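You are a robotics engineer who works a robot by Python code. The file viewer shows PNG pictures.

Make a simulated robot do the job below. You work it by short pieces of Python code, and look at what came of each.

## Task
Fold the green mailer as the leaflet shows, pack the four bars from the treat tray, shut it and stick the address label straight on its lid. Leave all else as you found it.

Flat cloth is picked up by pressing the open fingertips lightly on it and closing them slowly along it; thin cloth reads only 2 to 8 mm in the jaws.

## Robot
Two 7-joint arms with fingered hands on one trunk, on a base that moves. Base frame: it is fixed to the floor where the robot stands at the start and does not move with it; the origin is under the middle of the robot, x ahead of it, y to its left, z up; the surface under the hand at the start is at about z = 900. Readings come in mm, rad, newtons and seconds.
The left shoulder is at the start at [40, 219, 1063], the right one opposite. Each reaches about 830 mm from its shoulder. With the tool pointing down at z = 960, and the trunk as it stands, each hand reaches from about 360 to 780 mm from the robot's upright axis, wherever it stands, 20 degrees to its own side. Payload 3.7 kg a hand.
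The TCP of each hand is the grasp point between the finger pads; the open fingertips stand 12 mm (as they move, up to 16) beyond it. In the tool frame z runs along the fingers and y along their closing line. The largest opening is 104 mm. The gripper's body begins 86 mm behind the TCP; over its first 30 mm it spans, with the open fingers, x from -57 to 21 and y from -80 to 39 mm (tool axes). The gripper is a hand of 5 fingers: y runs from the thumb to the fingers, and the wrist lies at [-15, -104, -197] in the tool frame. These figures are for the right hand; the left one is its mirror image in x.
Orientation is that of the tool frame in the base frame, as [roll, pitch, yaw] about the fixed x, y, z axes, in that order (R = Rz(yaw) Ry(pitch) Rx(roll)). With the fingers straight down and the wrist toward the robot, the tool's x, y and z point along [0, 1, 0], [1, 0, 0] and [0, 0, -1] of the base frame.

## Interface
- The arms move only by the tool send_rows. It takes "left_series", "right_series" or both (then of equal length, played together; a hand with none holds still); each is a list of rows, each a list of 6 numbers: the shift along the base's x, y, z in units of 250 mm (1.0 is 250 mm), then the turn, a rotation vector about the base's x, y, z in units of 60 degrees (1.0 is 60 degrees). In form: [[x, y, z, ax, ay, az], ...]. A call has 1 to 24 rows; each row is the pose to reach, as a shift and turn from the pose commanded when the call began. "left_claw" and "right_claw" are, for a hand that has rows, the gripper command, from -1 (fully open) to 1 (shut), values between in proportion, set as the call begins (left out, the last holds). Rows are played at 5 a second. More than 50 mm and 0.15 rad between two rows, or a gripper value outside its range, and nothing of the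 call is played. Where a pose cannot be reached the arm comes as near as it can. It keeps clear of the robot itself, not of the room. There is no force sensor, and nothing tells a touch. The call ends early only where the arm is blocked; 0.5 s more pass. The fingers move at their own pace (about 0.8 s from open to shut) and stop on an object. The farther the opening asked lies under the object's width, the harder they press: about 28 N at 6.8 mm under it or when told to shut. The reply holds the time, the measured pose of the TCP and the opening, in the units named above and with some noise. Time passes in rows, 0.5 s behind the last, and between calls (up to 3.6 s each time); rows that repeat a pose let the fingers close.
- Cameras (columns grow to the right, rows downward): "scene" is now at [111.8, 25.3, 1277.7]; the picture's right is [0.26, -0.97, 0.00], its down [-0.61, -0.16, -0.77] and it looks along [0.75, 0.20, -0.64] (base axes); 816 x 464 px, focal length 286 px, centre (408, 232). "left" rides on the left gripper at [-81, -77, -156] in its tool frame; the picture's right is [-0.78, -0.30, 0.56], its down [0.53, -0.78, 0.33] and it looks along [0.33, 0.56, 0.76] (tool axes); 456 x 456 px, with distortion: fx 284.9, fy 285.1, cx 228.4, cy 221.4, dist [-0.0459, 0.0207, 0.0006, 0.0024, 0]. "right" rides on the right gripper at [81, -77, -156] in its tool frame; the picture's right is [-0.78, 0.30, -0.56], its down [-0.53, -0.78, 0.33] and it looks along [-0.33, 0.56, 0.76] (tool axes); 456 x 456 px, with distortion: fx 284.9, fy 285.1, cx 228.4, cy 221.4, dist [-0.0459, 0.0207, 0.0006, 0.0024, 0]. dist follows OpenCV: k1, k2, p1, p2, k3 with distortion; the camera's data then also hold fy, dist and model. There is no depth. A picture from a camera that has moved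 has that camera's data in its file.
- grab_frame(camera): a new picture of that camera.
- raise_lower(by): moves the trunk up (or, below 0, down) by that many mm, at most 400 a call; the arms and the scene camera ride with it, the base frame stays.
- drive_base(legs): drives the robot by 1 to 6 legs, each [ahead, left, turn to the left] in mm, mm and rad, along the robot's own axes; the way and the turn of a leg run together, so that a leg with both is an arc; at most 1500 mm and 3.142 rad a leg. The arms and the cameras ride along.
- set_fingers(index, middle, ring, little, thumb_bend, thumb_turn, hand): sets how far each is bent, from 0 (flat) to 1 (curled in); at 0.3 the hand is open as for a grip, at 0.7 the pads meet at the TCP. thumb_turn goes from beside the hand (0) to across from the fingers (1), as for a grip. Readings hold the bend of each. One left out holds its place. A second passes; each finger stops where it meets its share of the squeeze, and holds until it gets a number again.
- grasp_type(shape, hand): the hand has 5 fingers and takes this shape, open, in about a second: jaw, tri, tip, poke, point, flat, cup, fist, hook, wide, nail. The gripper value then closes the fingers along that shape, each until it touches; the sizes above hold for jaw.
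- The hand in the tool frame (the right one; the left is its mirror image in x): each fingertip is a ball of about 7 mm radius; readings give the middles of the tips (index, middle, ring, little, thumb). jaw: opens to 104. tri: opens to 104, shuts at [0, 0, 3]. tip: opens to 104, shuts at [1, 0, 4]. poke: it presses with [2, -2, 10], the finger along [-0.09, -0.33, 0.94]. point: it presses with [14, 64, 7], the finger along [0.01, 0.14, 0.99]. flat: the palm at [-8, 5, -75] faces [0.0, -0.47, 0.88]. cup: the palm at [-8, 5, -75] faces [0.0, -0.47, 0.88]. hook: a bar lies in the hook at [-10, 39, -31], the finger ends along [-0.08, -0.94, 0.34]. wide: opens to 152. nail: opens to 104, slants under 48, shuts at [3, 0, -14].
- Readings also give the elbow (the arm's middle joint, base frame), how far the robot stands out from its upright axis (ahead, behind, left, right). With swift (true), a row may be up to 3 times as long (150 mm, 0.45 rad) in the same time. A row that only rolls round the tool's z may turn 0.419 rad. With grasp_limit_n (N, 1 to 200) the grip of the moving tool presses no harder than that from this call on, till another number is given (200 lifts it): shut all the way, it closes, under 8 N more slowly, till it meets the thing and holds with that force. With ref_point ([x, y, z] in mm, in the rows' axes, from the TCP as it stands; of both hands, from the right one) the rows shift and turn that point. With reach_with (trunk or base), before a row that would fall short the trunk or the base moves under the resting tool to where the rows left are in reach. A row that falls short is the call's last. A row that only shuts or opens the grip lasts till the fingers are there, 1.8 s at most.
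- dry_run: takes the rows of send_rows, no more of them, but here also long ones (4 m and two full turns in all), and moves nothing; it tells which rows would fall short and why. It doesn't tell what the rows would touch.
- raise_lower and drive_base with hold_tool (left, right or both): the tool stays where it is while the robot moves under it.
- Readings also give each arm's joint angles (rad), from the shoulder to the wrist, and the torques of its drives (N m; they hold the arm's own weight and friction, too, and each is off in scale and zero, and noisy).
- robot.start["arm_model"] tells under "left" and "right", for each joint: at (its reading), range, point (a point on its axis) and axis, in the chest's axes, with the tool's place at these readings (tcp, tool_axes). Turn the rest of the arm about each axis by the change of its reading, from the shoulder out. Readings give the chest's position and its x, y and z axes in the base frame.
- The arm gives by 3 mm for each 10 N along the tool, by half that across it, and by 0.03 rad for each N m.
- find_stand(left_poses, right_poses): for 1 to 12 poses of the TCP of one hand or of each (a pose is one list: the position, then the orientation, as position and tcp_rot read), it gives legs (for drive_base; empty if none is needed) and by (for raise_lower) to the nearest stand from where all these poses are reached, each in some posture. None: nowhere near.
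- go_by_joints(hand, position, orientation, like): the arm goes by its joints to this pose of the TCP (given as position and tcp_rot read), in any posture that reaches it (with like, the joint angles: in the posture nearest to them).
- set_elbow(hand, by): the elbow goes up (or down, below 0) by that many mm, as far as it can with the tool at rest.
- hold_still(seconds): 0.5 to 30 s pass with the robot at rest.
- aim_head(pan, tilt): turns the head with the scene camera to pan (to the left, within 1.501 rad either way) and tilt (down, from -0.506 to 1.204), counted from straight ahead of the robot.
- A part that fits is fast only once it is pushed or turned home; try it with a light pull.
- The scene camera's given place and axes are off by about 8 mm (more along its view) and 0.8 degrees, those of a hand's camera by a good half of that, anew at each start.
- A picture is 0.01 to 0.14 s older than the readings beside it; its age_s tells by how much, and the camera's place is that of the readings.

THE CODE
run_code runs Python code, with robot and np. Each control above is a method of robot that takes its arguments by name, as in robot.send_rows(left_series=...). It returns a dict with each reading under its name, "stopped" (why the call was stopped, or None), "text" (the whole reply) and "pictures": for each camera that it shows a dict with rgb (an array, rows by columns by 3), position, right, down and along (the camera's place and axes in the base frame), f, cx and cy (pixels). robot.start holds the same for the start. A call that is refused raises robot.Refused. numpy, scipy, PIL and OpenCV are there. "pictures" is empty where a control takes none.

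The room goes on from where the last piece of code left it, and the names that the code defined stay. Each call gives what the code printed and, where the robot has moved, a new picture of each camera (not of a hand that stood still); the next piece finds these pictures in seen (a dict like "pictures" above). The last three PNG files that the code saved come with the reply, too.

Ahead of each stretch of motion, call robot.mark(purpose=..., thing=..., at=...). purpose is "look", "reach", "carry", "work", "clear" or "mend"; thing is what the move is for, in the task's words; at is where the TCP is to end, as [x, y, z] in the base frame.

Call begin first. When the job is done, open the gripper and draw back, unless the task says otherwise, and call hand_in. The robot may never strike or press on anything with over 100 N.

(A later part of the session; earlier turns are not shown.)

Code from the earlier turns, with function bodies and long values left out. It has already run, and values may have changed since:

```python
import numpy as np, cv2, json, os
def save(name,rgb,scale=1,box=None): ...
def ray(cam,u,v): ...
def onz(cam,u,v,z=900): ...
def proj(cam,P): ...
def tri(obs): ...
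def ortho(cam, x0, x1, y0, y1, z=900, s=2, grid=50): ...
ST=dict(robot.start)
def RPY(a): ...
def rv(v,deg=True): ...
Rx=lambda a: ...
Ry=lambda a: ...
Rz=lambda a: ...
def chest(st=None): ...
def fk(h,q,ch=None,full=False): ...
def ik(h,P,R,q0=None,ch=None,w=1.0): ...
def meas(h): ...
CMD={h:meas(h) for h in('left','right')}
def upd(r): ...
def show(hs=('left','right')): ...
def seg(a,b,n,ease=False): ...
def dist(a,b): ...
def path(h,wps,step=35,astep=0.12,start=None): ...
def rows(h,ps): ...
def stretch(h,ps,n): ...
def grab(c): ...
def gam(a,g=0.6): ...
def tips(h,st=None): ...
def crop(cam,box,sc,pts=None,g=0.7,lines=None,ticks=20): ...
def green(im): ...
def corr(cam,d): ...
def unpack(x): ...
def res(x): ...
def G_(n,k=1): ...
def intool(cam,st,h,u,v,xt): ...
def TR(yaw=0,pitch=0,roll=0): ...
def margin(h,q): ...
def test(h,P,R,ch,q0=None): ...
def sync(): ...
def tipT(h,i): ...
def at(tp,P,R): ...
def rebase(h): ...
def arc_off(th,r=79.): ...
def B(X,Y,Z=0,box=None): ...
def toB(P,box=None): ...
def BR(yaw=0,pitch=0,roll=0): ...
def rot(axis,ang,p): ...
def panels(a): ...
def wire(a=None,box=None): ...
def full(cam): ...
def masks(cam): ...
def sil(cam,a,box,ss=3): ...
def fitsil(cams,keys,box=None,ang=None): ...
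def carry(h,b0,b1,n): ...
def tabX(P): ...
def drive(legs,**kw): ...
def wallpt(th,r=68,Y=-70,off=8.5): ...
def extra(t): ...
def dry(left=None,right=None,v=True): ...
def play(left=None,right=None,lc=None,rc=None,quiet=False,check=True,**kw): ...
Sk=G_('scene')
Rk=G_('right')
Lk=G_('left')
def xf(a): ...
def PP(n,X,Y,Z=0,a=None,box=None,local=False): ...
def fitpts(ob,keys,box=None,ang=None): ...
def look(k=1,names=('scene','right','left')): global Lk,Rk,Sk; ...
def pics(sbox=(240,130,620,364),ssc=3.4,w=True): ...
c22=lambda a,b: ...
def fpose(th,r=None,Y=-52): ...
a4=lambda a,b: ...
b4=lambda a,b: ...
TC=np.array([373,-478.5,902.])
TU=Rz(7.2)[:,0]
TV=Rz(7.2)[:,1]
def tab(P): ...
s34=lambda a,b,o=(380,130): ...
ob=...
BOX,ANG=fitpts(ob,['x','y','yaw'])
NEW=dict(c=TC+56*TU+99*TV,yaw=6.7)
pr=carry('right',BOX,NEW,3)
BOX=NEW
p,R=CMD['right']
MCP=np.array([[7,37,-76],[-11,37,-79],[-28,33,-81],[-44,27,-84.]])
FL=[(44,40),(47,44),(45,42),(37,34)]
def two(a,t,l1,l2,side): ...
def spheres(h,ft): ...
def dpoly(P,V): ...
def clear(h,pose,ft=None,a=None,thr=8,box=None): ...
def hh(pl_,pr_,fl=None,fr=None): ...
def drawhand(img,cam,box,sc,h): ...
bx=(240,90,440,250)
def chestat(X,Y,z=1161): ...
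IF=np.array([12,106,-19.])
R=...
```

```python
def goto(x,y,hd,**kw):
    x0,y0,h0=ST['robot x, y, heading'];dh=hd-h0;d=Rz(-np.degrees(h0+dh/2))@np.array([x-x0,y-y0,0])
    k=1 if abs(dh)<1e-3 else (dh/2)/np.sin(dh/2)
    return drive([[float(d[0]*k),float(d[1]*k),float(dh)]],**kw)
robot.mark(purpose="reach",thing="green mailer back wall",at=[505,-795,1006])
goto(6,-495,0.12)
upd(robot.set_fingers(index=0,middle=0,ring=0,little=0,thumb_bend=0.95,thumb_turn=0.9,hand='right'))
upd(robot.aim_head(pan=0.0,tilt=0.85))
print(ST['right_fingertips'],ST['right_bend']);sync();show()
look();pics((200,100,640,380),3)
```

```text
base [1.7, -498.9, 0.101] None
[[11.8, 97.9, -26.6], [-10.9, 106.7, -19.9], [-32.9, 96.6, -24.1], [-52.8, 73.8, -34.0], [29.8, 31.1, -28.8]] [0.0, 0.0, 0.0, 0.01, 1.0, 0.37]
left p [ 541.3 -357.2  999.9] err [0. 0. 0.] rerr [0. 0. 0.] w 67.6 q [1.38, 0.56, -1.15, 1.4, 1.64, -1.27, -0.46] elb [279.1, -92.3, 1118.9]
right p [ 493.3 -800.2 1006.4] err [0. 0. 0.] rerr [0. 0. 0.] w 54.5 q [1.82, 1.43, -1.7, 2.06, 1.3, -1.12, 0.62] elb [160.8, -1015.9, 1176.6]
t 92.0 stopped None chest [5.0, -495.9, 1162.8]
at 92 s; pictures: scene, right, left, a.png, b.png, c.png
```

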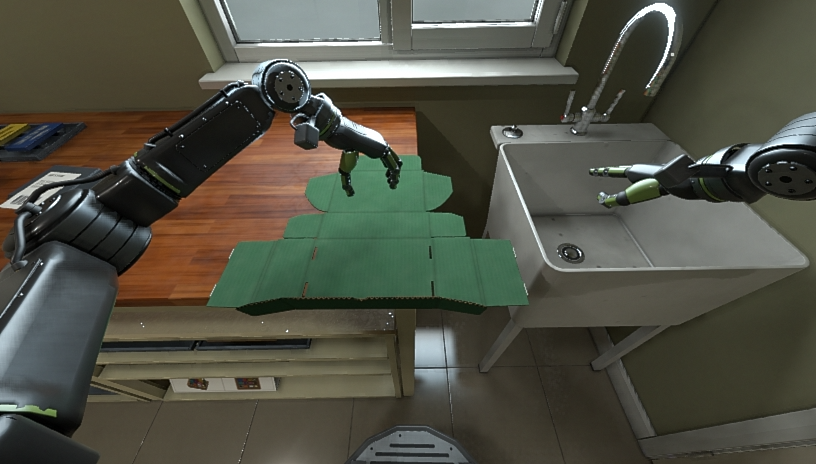

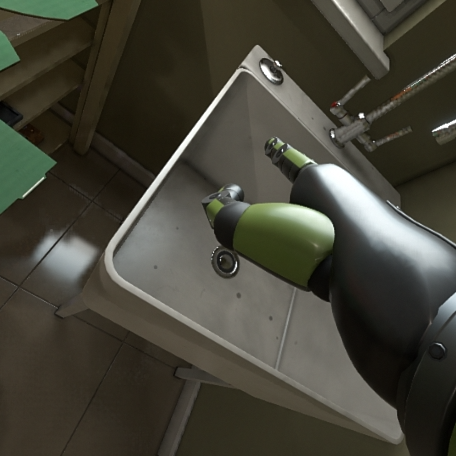

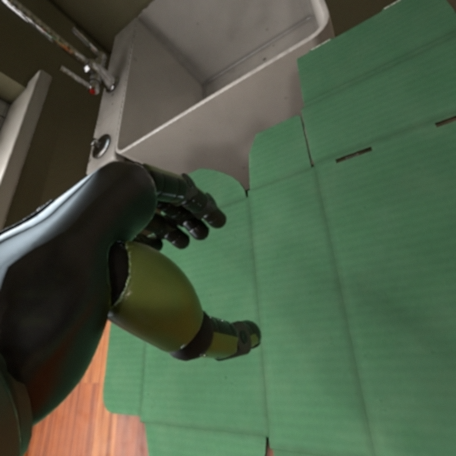

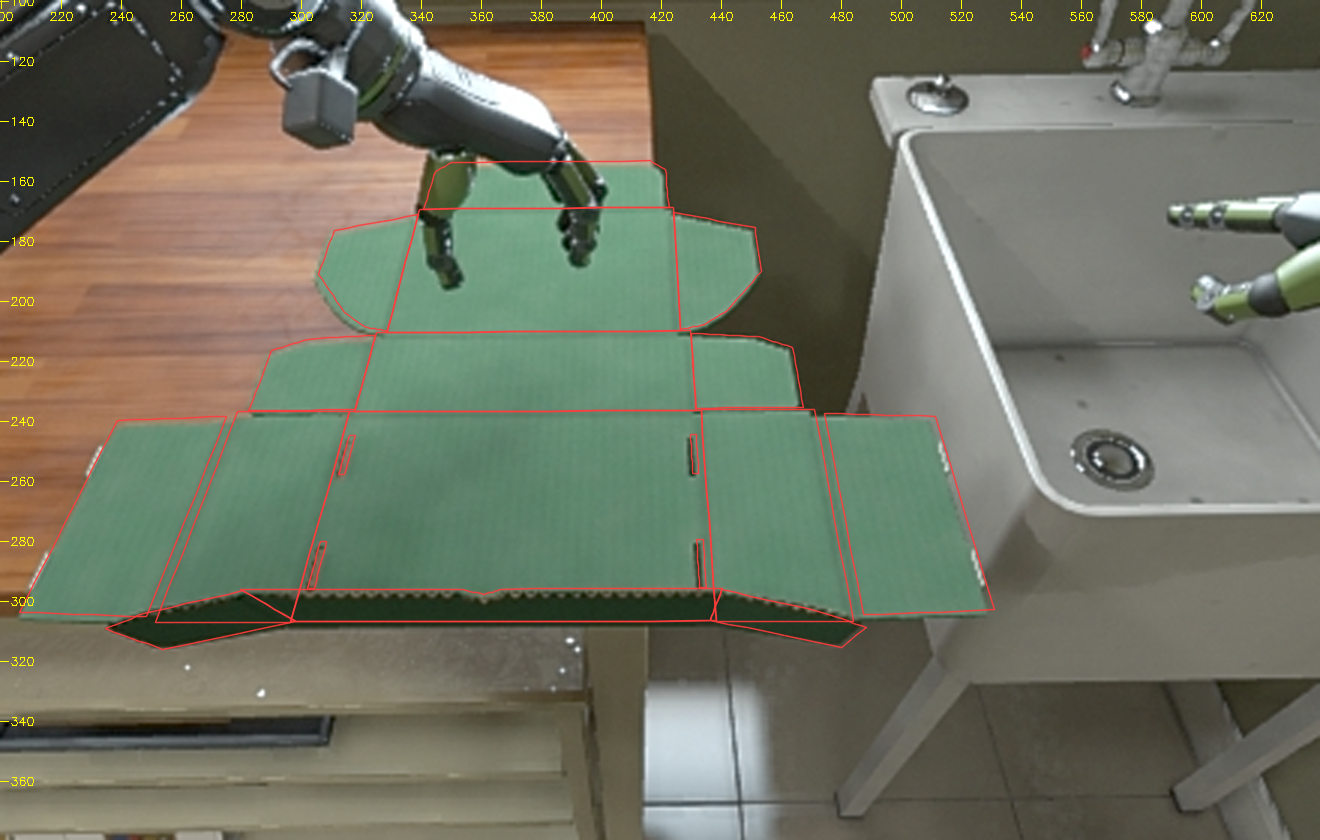

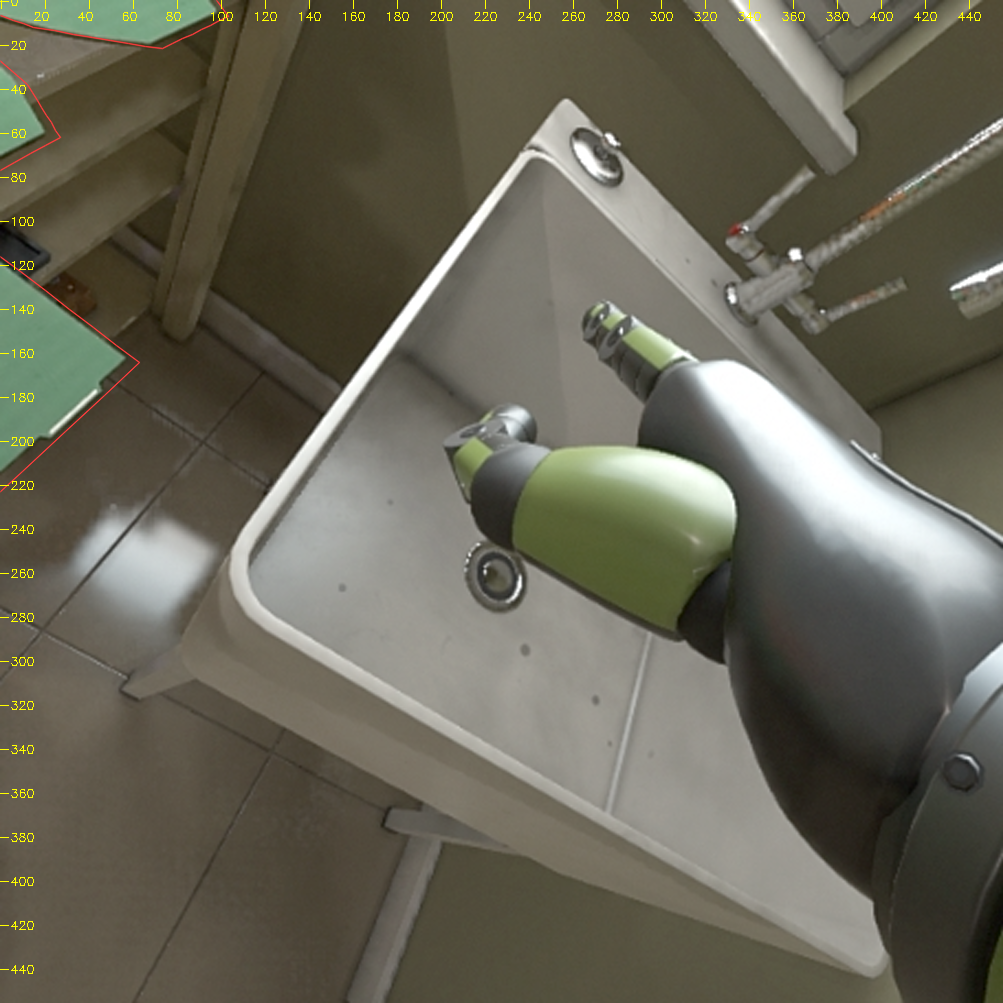

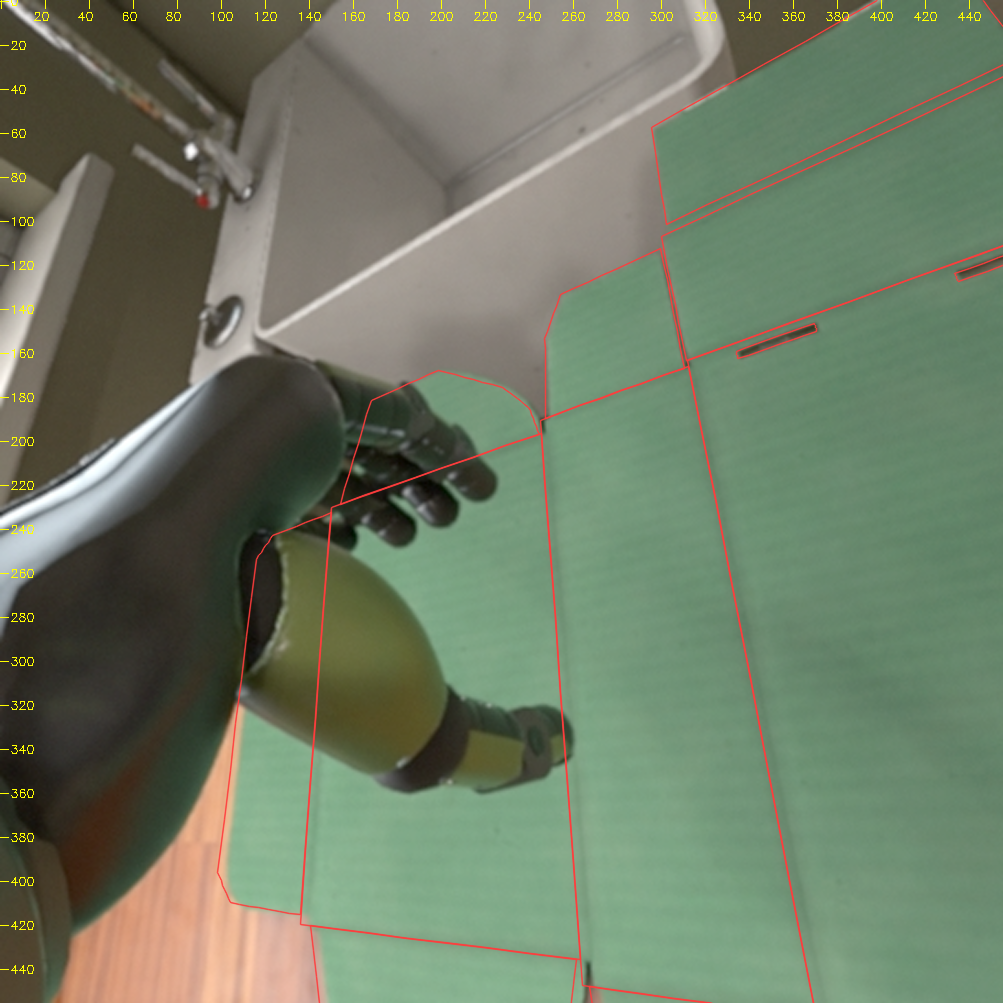

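```python
ANG['f']=75.5
FJ={'left':np.array(robot.start['left_fingertips']),'right':np.array(robot.start['right_fingertips'])}
ftR=np.array(ST['right_fingertips']);ftR[4]=[0,-8,3]
IF=np.array([11.8,97.9,-26.6])
def bpt(th,r=63,Y=-100,off=9.5):
    t=np.radians(th);return B(80+r*np.cos(t)+off*np.sin(t),Y,r*np.sin(t)-off*np.cos(t)-1)
def bpose(th):
    Y=np.interp(th,[0,18,35],[-121,-121,-98]);pit=np.interp(th,[0,15,50,85,115,135],[33,39,39,28,8,0]);yaw=np.interp(th,[20,60],[90,96])
    return at(IF,bpt(th,63,Y),BR(yaw,pit))
Rl=Rz(BOX['yaw'])@Ry(-25)@TR(-90)
poseL=(B(-14,25,9),Rl)
print(toB(poseL[0]+FJ['left']@Rl.T))
for th in(0,10,20,35,50,70,90,100,110,120,130):
    a=dict(ANG,b=th);p=bpose(th);print(th,'wrist z',(p[0]+p[1]@[-15,-104,-197])[2].round(),'R',clear('right',p,ftR,a,5),'| L',clear('left',poseL,FJ['left'],a,5),hh(poseL,p,FJ['left'],ftR))
```

```text
[[-18.5 -33.7   3.6]
 [ -2.  -34.1  10.2]
 [ 12.  -35.2  20.5]
 [ 17.8 -32.   44.5]
 [-13.2  83.6   7.2]]
0 wrist z 924.0 R indexP/beR:-9 index/beR:-8 ring/lfR:-7 palm/beR:-6 little/lfR:-4 ringP/lfR:-3 littleP/lfR:-1 middle/lfR:-0 index/b:1 middle/lid:3 middleP/beR:3 middle/b:3 middle/beR:3 | L index/floor:-5 index/TABLE:-2 thumb/floor:-2 thumb/TABLE:1 middle/floor:2 middle/TABLE:5 ('ring', 'index', 145)
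10 wrist z 917.0 R indexP/beR:-9 index/beR:-9 palm/beR:-2 ringP/lfR:1 ring/lfR:2 index/b:2 middle/lfR:4 | L index/floor:-5 index/TABLE:-2 thumb/floor:-2 thumb/TABLE:1 middle/floor:2 middle/TABLE:5 ('ring', 'index', 144)
20 wrist z 919.0 R indexP/beR:-9 index/beR:-9 palm/beR:-1 index/b:1 | L index/floor:-5 index/TABLE:-2 thumb/floor:-2 thumb/TABLE:1 middle/floor:2 middle/TABLE:5 ('ring', 'index', 140)
35 wrist z 935.0 R indexP/beR:-10 index/beR:-9 index/b:-5 palm/beR:1 indexP/lfR:3 index/lfR:3 index/lid:4 indexP/b:4 | L index/floor:-5 index/TABLE:-2 thumb/floor:-2 thumb/TABLE:1 middle/floor:2 middle/TABLE:5 ('little', 'index', 123)
50 wrist z 949.0 R indexP/beR:-5 index/beR:-5 index/b:-2 indexP/lfR:1 index/lfR:1 index/lid:4 palm/beR:4 indexP/b:5 | L index/floor:-5 index/TABLE:-2 thumb/floor:-2 thumb/TABLE:1 middle/floor:2 middle/TABLE:5 ('little', 'index', 114)
70 wrist z 991.0 R indexP/lfR:0 index/beR:0 index/b:0 index/lfR:1 indexP/beR:1 index/lid:4 | L index/floor:-5 index/TABLE:-2 thumb/floor:-2 thumb/TABLE:1 middle/floor:2 middle/TABLE:5 ('little', 'index', 100)
90 wrist z 1035.0 R index/b:1 index/beR:4 index/lid:5 | L index/floor:-5 index/TABLE:-2 thumb/floor:-2 thumb/TABLE:1 middle/floor:2 middle/TABLE:5 ('little', 'index', 84)
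100 wrist z 1064.0 R index/b:1 | L index/floor:-5 index/TABLE:-2 thumb/floor:-2 thumb/TABLE:1 middle/floor:2 middle/TABLE:5 ('little', 'index', 77)
110 wrist z 1091.0 R index/b:1 thumb/beR:4 | L index/floor:-5 index/TABLE:-2 thumb/floor:-2 thumb/TABLE:1 middle/floor:2 middle/TABLE:5 ('little', 'index', 70)
120 wrist z 1109.0 R thumb/beR:-0 index/b:1 | L index/floor:-5 index/TABLE:-2 thumb/floor:-2 thumb/TABLE:1 wrist/lid:2 middle/floor:2 wrist/t:2 wrist/lfL:3 middle/TABLE:5 ('little', 'index', 63)
130 wrist z 1119.0 R thumb/beR:-2 index/b:1 | L wrist/lid:-37 wrist/t:-35 wrist/lfL:-35 palm/lid:-14 littleP/lid:-9 index/floor:-5 index/TABLE:-2 thumb/floor:-2 little/lid:1 thumb/TABLE:1 middle/floor:2 middle/TABLE:5 ('little', 'index', 58)
at 92 s; pictures: none, as the robot has not moved
```

```python
MCP=np.array([[7,33,-74],[-11,34,-78],[-28,30,-78],[-44,22,-76.]]);FL=[(43,38.5),(49,44),(45,41),(35,32)]
def bpose(th):
    Y=np.interp(th,[0,18,35],[-121,-121,-98]);pit=np.interp(th,[0,15,50,85,115,135],[33,37,37,28,8,0]);yaw=np.interp(th,[20,60,120],[90,95,99])
    return at(IF,bpt(th,63,Y),BR(yaw,pit))
Rl=Rz(BOX['yaw'])@Ry(-25)@TR(-90,1.7)
ft=FJ['left']@Rl.T;zc=8.0-min(ft[0,2],ft[4,2]);print(ft,zc)
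robot.mark(purpose="reach",thing="green mailer back wall",at=bpose(0)[0].tolist())
upd(robot.set_fingers(thumb_bend=0.7,thumb_turn=1.0,hand='right'));print(ST['right_fingertips'])
R0=BR(90,33)
pl=path('left',[(B(20,28,60),Rl,22),(B(-14,25,zc+8),Rl,14),(B(-14,25,zc-8),Rl,4)])
pr=path('right',[(*at(IF,B(150,-235,35),BR(80,25)),30),(*at(IF,B(146,-222,-17),R0),14)])
for p in pr[::2]+[pr[-1]]: print(toB(p[0]+p[1]@IF),(p[0]+p[1]@[-15,-104,-197]).round(),(p[0]+p[1]@[0,-8,3]).round(),clear('right',p))
dry(left=pl,right=pr)
```

```text
[[  1.6 -59.   -3.8]
 [ 18.1 -57.5   2.8]
 [ 32.  -56.8  13.2]
 [ 37.4 -52.4  37.1]
 [ -5.3  58.3  -3.4]] 11.844231420493314
[[11.6, 94.9, -25.6], [-11.6, 108.1, -21.0], [-32.9, 96.6, -24.1], [-54.2, 77.8, -38.6], [66.1, -3.5, -18.8]]
[ 130.5 -395.4  123.3] [ 402. -839. 1188.] [ 495. -791.  992.] 
[ 140.8 -357.8  107.9] [ 424. -850. 1157.] [ 513. -770.  969.] 
[ 147.1 -323.2   92.7] [ 454. -858. 1124.] [ 532. -749.  946.] 
[ 150.1 -292.3   77.2] [ 491. -862. 1090.] [ 551. -728.  923.] 
[ 150.9 -265.8   61.1] [ 533. -860. 1056.] [ 570. -706.  900.] 
[ 150.4 -244.1   44. ] [ 580. -852. 1023.] [ 590. -684.  877.] 
[ 149.1 -232.1   24.7] [ 612. -844.  989.] [ 601. -668.  853.] 
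[ 147.4 -226.7    4. ] [ 628. -840.  953.] [ 604. -658.  828.] 
[ 146. -222.  -17.] [ 644. -834.  918.] [ 607. -648.  802.] 
[ 146. -222.  -17.] [ 644. -834.  918.] [ 607. -648.  802.] 
right hand would fall short: row 16, 17 (row 16: the arm is stretched; short by 12.0 mm and 0.035 rad; the last pose is in reach with the trunk moved by -100.0 mm; with reach_with the robot looks for a place from which the rows are in reach)
at 93 s; pictures: scene, right
```

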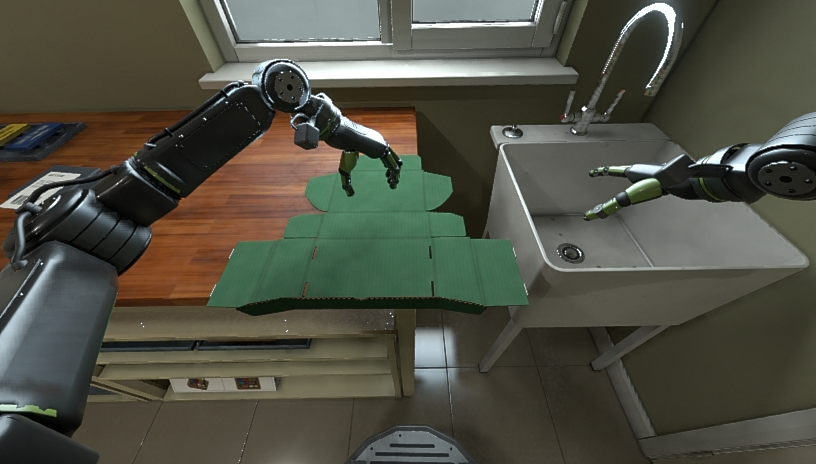

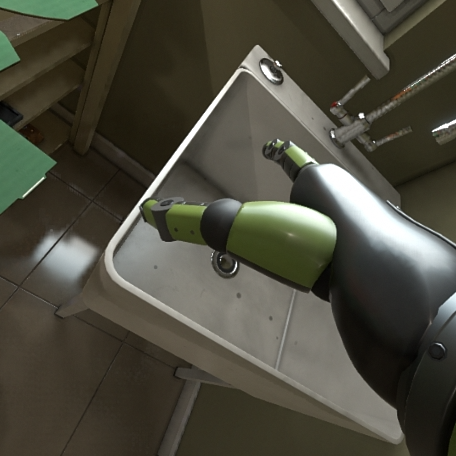

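```python
print(ST['right_bend'],ST['right_shape'],extra(ST['text']))
r=robot.grab_frame(camera='right');print({k:v for k,v in r.items() if k.startswith('right_')})
```

```text
[0.0, 0.0, 0.0, 0.0, 0.83, 0.28] fingers 
{}
at 93 s; pictures: none, as the robot has not moved
```

```python
upd(robot.hold_still(seconds=0.6));print(ST['right_bend'],ST['right_fingertips'],extra(ST['text']))
look();save('a.png',crop(Sk,(560,110,816,260),5))
```

```text
[0.0, 0.0, 0.0, 0.0, 0.75, 0.3] [[11.6, 94.9, -25.6], [-11.6, 108.1, -21.0], [-32.9, 96.6, -24.1], [-53.7, 76.1, -36.5], [68.1, -9.0, -16.6]]
at 94 s; pictures: scene, right, a.png
```

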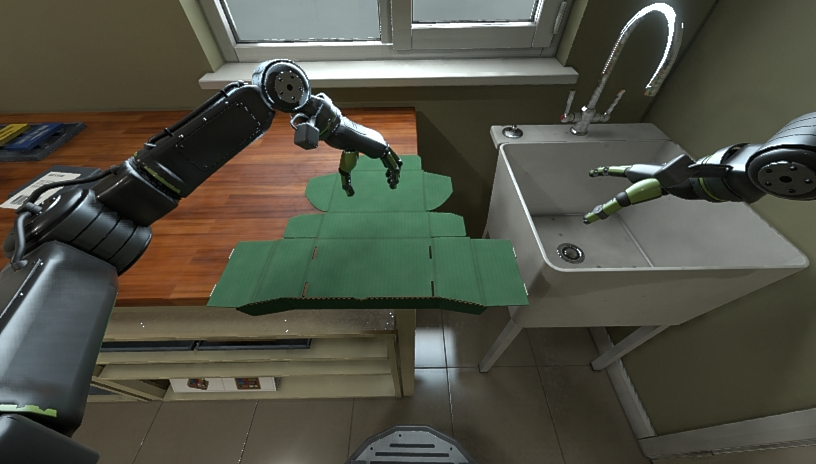

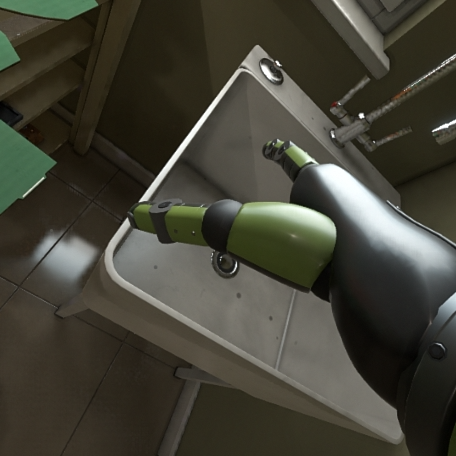

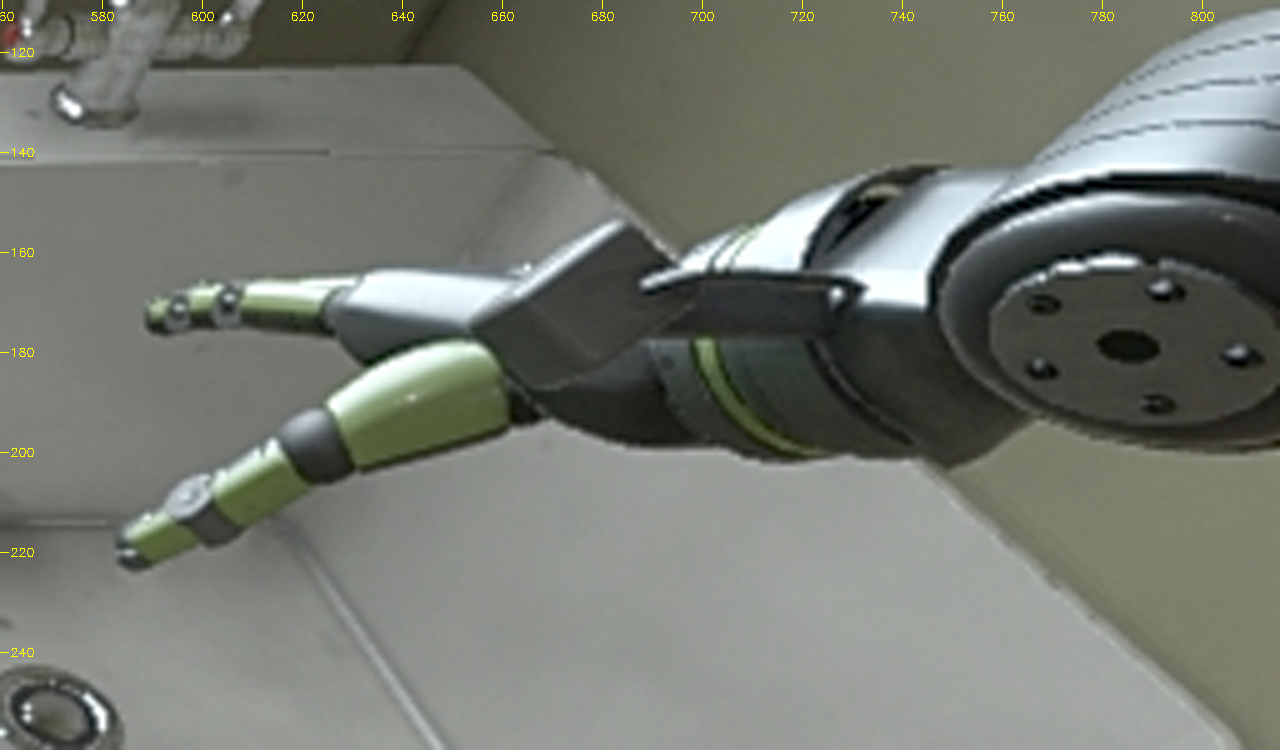

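```python
upd(robot.grasp_type(shape='point',hand='right'));print(ST['right_fingertips'],ST['right_bend'])
upd(robot.set_fingers(index=0,hand='right'));print(ST['right_fingertips'],ST['right_bend'])
upd(robot.raise_lower(by=-60));sync();show()
IF=tipT('right',0)
def bpose(th):
    Y=np.interp(th,[0,18,35],[-112,-112,-96]);pit=np.interp(th,[0,15,50,85,115,135],[33,36,36,28,8,0]);yaw=np.interp(th,[0,50,120],[88,94,97])
    return at(IF,bpt(th,64,Y),BR(yaw,pit))
pl=path('left',[(B(20,28,45),Rl,22),(B(-14,25,zc+8),Rl,14),(B(-14,25,zc-8),Rl,4)])
pr=path('right',[(*at(IF,B(160,-215,45),BR(70,22)),30),(*at(IF,B(172,-185,8),BR(76,28)),14),(*at(IF,B(170,-178,-17),BR(78,30)),10),(*at(IF,B(145,-112,-17),BR(86,31)),14)])
for p in pr[::2]+[pr[-1]]: print(toB(p[0]+p[1]@IF),(p[0]+p[1]@[-15,-104,-197]).round(),(p[0]+p[1]@tipT('right',4)).round(),clear('right',p))
dry(left=pl,right=pr)
for th in(0,10,20,35,50,70,90,100,110,120,130):
    a=dict(ANG,b=th);p=bpose(th);print(th,'wrist z',(p[0]+p[1]@[-15,-104,-197])[2].round(),'R',clear('right',p,None,a,5))
look();save('a.png',drawhand(crop(Sk,(560,110,816,260),5),Sk,(560,110,816,260),5,'right'))
```

```text
[[14.5, 66.0, -1.6], [-10.2, -8.1, -53.4], [-24.8, -10.4, -56.7], [-37.6, -10.5, -61.9], [18.4, 33.3, -26.9]] [0.26, 0.97, 0.97, 0.96, 0.97, 0.6]
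[[10.9, 93.8, -20.6], [-9.9, -7.0, -56.7], [-24.1, -9.4, -61.5], [-36.7, -8.7, -67.3], [18.4, 31.4, -26.4]] [0.01, 1.0, 1.0, 1.0, 0.99, 0.87]
left p [ 541.3 -359.1  940.9] err [0. 0. 0.] rerr [0. 0. 0.] w 67.6 q [1.38, 0.55, -1.15, 1.4, 1.64, -1.28, -0.46] elb [278.3, -95.3, 1057.2]
right p [ 494.1 -798.8  948.2] err [0. 0. 0.] rerr [0. 0. 0.] w 50.6 q [1.82, 1.43, -1.7, 2.06, 1.3, -1.12, 0.62] elb [160.5, -1011.1, 1115.9]
t 98.1 stopped None chest [5.2, -497.4, 1102.9]
[ 129.8 -391.5   68.8] [ 402. -834. 1136.] [ 527. -759.  971.] 
[ 141.7 -349.8   64.6] [ 424. -837. 1116.] [ 538. -729.  962.] 
[ 150.  -310.6   60.5] [ 452. -838. 1096.] [ 549. -701.  954.] 
[ 155.2 -274.8   56. ] [ 486. -836. 1075.] [ 559. -674.  944.] 
[ 158.3 -242.8   51. ] [ 526. -830. 1053.] [ 570. -649.  935.] 
[ 160. -215.   45.] [ 570. -818. 1032.] [ 581. -626.  925.] 
[ 164.8 -202.8   30.3] [ 583. -809. 1007.] [ 586. -613.  908.] 
[ 169.6 -190.9   15.5] [ 596. -800.  981.] [ 592. -600.  890.] 
[ 171.3 -182.6   -0.3] [ 605. -794.  957.] [ 595. -591.  873.] 
[ 170. -178.  -17.] [ 609. -791.  935.] [ 595. -586.  855.] 
[ 160.  -151.4  -17. ] [ 611. -765.  933.] [ 585. -561.  854.] index/beR:2 indexP/beR:2
[ 150.  -125.1  -17. ] [ 612. -739.  931.] [ 575. -536.  854.] indexP/beR:-5 index/beR:-5 palm/beR:-1
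[ 145. -112.  -17.] [ 613. -726.  930.] [ 570. -524.  854.] palm/beR:-7 indexP/beR:-5 index/beR:-5 index/b:5 index/TABLE:7
every row is in reach
0 wrist z 927.0 R indexP/beR:-10 palm/beR:-9 index/beR:-9 index/b:-1
10 wrist z 930.0 R indexP/beR:-9 index/beR:-8 palm/beR:-5 index/b:-0
20 wrist z 936.0 R indexP/beR:-7 index/beR:-6 palm/beR:-3 index/b:-0
35 wrist z 952.0 R indexP/beR:-5 index/beR:-4 index/b:-2 palm/beR:-1 indexP/b:4
50 wrist z 966.0 R indexP/beR:-2 index/beR:-1 index/b:-0 palm/beR:3
70 wrist z 1001.0 R indexP/beR:1 index/b:2 index/beR:2 palm/beR:5 indexP/lfR:5
90 wrist z 1039.0 R thumb/beR:1 index/b:1 index/beR:5
100 wrist z 1068.0 R thumb/beR:-2 index/b:1
110 wrist z 1094.0 R thumb/beR:-2 index/b:1
120 wrist z 1112.0 R thumb/beR:-0 index/b:1
130 wrist z 1122.0 R index/b:1 thumb/beR:2
at 98 s; pictures: scene, right, left, a.png
```

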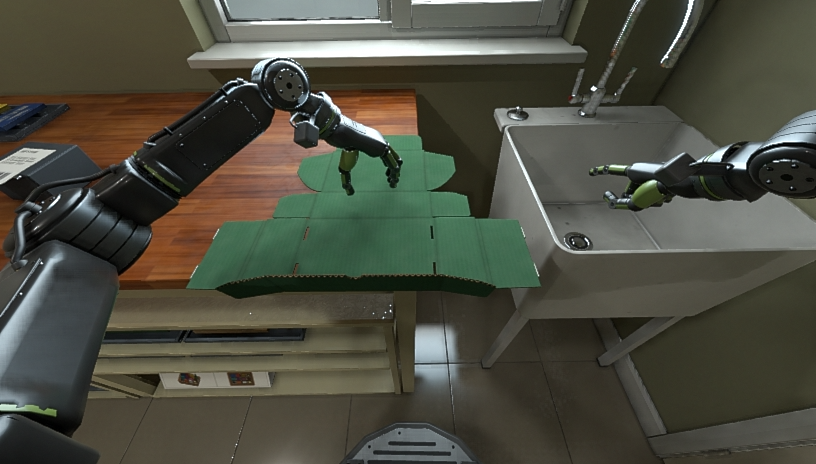

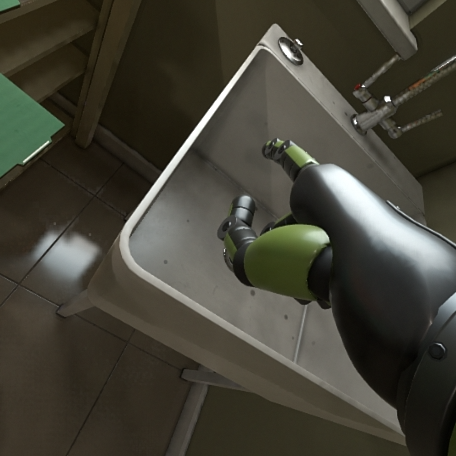

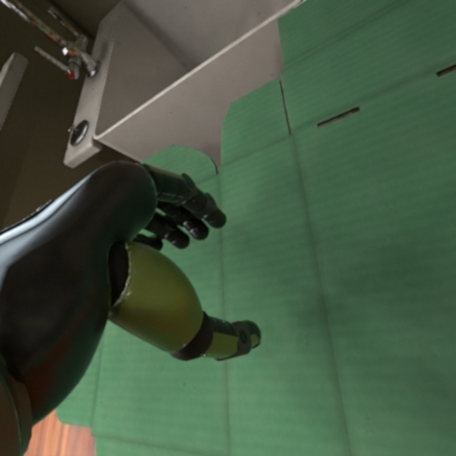

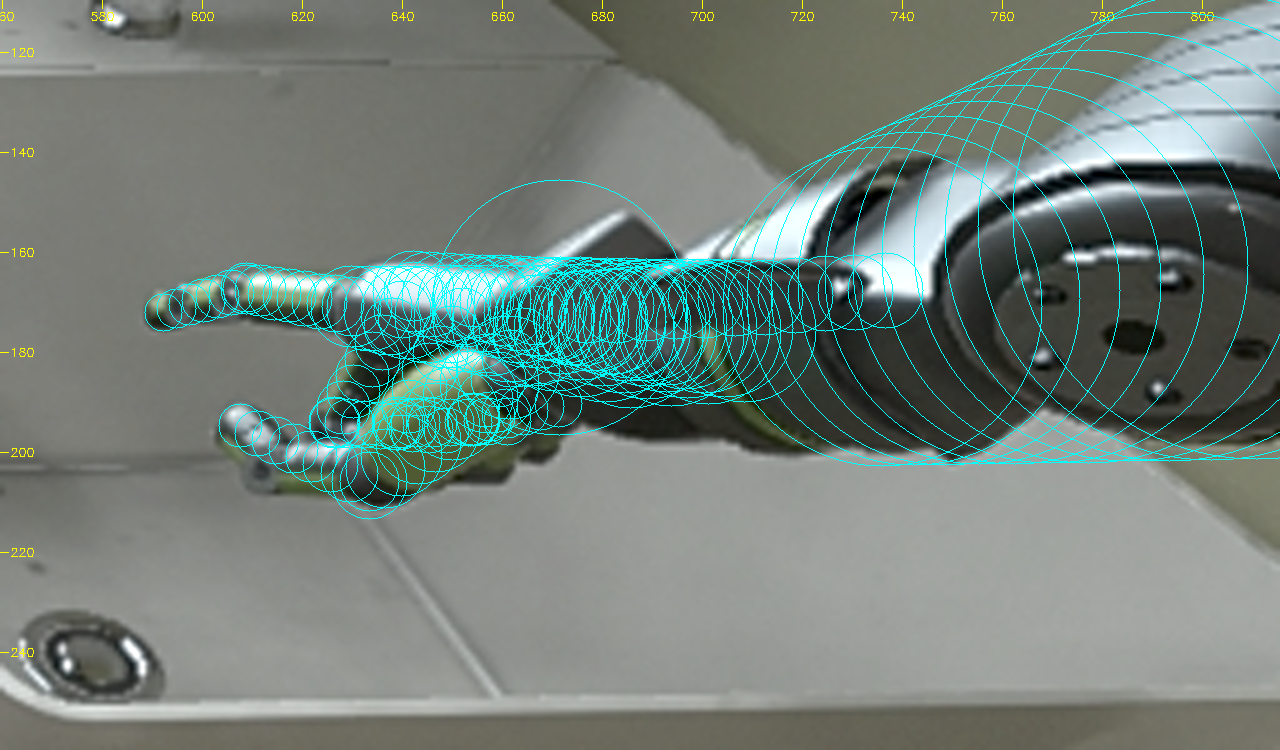

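```python
robot.mark(purpose="reach",thing="green mailer back wall",at=pr[-1][0].tolist())
play(left=pl,right=pr,lc=-1)
print(toB(tips('left')),toB(tips('right'))[[0,4]])
look();pics((200,100,640,380),3)
```

```text
left p [ 398.6 -348.2  911.5] err [-0.7  1.9  5.7] rerr [-0.1 -0.3 -0.3] w 95.1 q [1.16, 1.0, -1.13, 2.25, 1.35, -0.99, -0.5] elb [165.1, 2.0, 1037.5]
right p [ 588.9 -536.   813.3] err [-0.2  0.4 -1.5] rerr [ 0.2  0.  -0.1] w 50.4 q [1.11, 0.5, -1.2, 0.83, 2.41, -1.19, -1.61] elb [338.4, -816.6, 984.0]
t 104.1 stopped None chest [4.6, -496.1, 1104.3]
[[-19.8 -32.6   6.8]
 [ -4.5 -32.   12.2]
 [  8.8 -33.4  23.4]
 [ 14.9 -29.8  46.3]
 [-11.9  88.4   6.8]] [[ 145.  -111.8  -18.3]
 [ 135.2 -167.3  -49.9]]
at 104 s; pictures: scene, right, left, a.png, b.png, c.png
```

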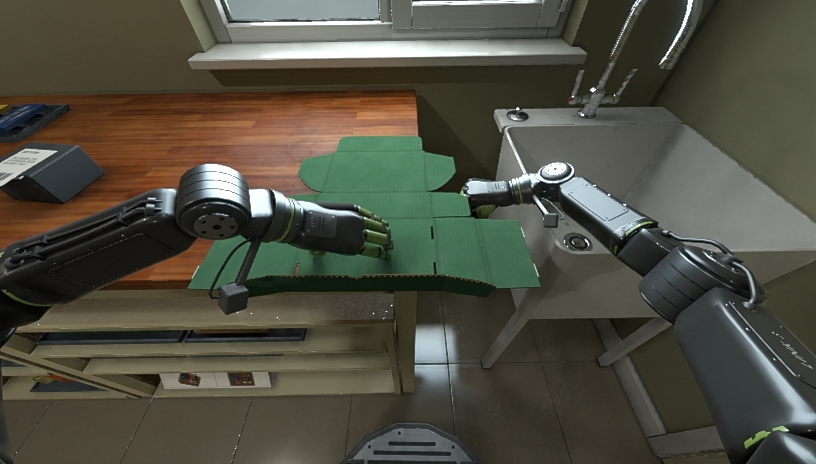

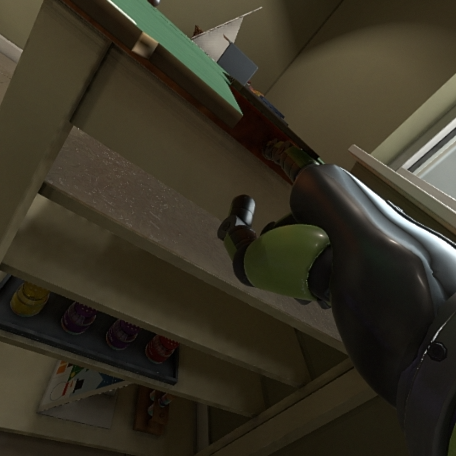

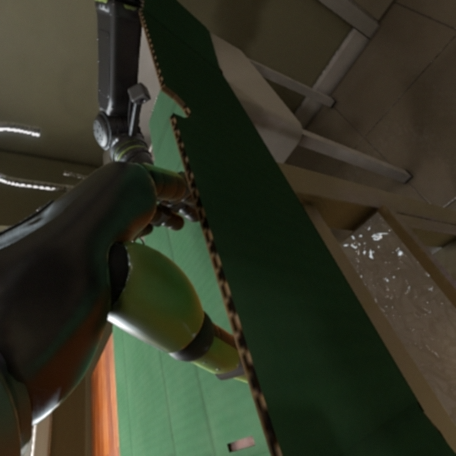

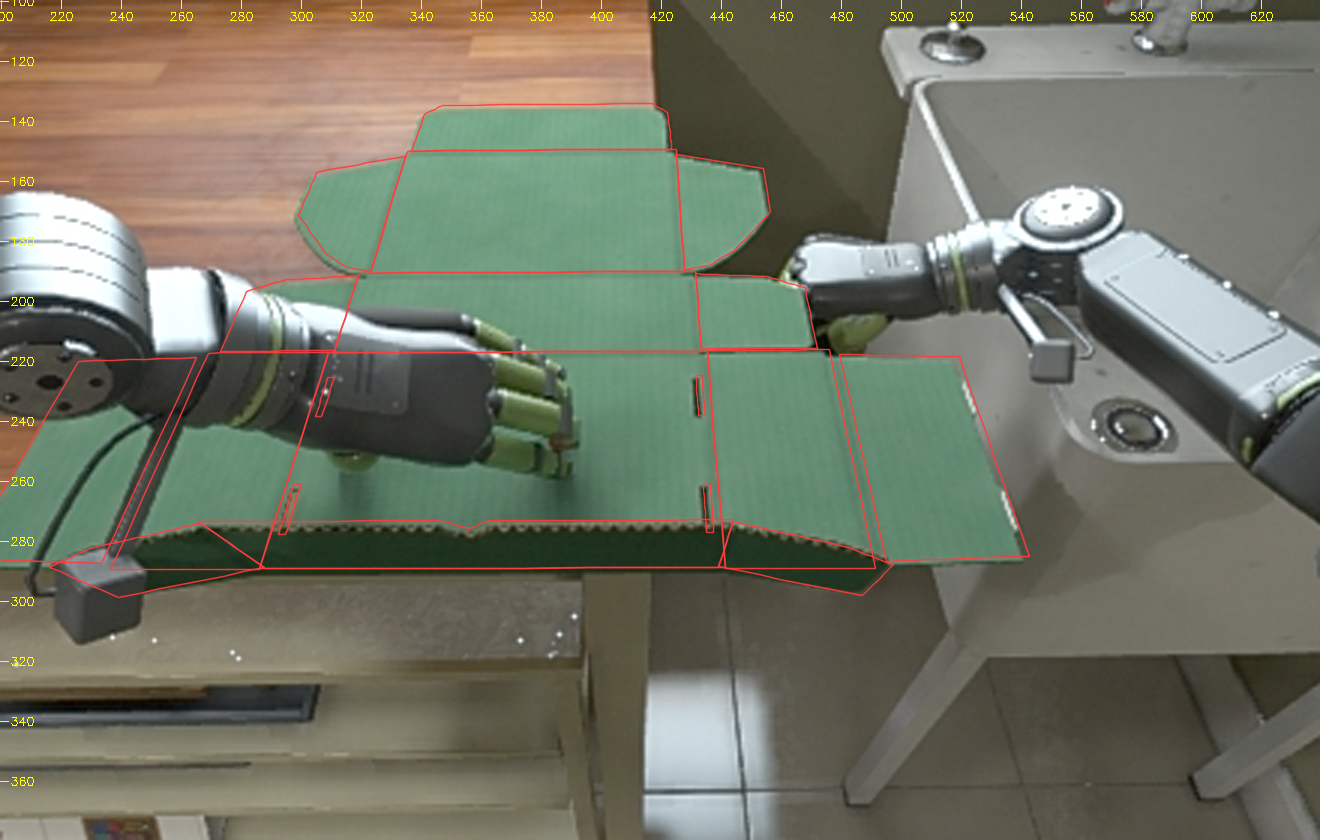

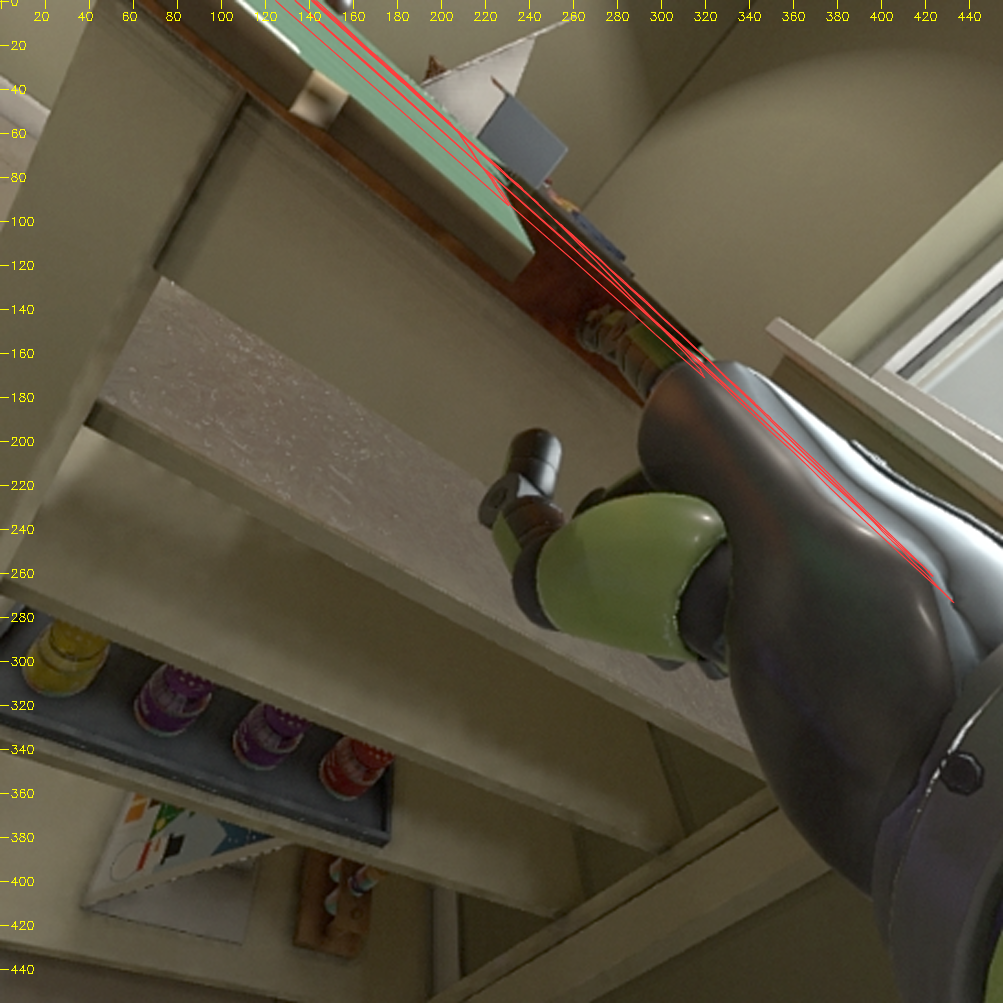

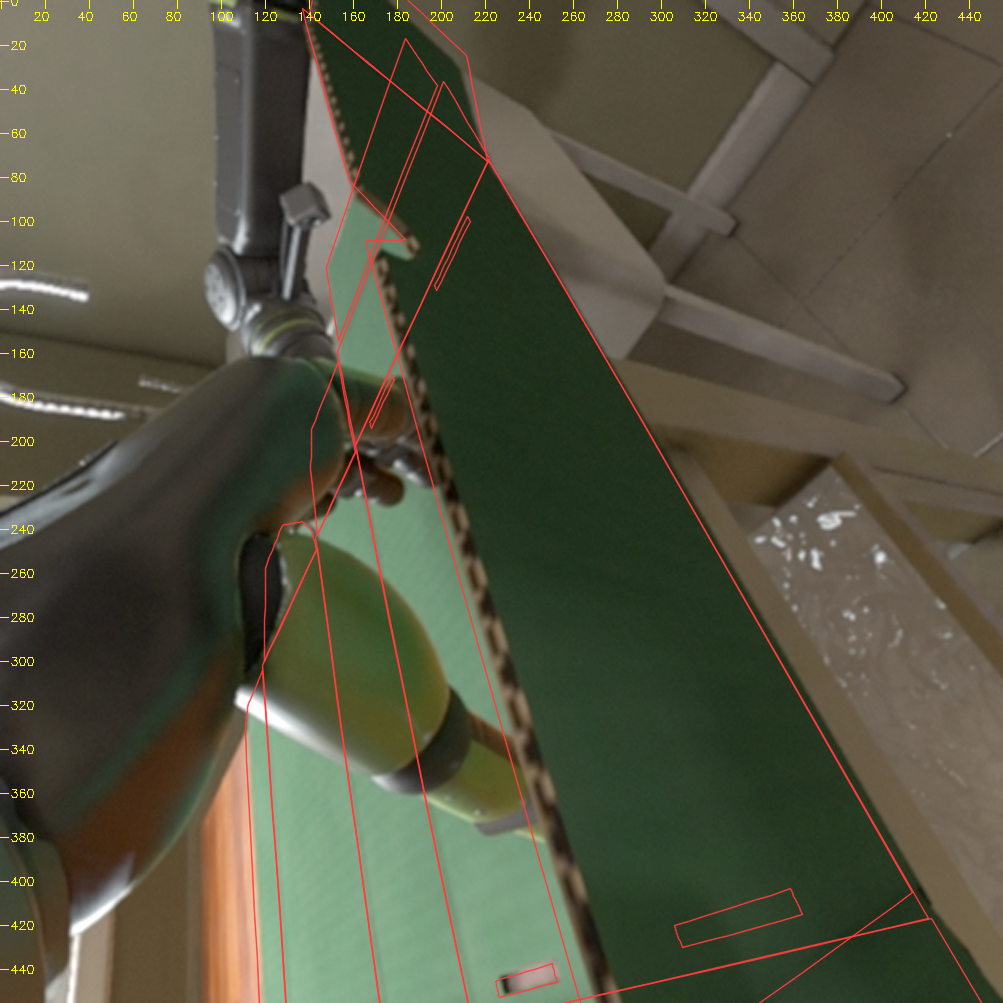

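```python
def bpose(th):
    Y=np.interp(th,[0,18,35],[-112,-112,-96]);pit=np.interp(th,[0,20,45,70,90,115,135],[32,37,41,38,28,10,2]);yaw=np.interp(th,[0,50,120],[87,95,99])
    return at(IF,bpt(th,64,Y),BR(yaw,pit))
p,R=CMD['left']
pr=[bpose(t) for t in (-2,3,9,16,24,33,42,51,60,70)]
robot.mark(purpose="work",thing="green mailer back wall",at=pr[-1][0].tolist())
play(left=[(p+[0,0,-3],R)]*len(pr),right=pr)
print(toB(tips('left')),toB(tips('right'))[[0,4]],ST['right_fingertips'][0])
ANG['b']=70
look();pics((200,40,640,340),3)
```

```text
left p [ 399.9 -348.7  912.1] err [0.6 1.4 9.3] rerr [-0.4 -0.6 -0.1] w 93.8 q [1.16, 1.0, -1.13, 2.26, 1.35, -0.99, -0.5] elb [166.0, 1.6, 1032.2]
right p [ 562.9 -513.9  876.8] err [-0.2 -2.1 -2.9] rerr [-0.1  0.5 -0.4] w 50.2 q [1.14, 0.47, -1.07, 0.86, 2.41, -1.38, -1.55] elb [346.3, -806.3, 989.3]
t 107.0 stopped None chest [3.7, -495.8, 1101.1]
[[-18.2 -31.1   7.1]
 [ -3.  -32.6  13.3]
 [ 10.3 -33.9  24.6]
 [ 16.3 -30.   47.5]
 [-11.2  88.3   8. ]] [[ 115.7  -99.1   52.7]
 [ 110.5 -150.2   15.1]] [8.5, 94.2, -25.1]
at 107 s; pictures: scene, right, a.png, b.png, c.png
```

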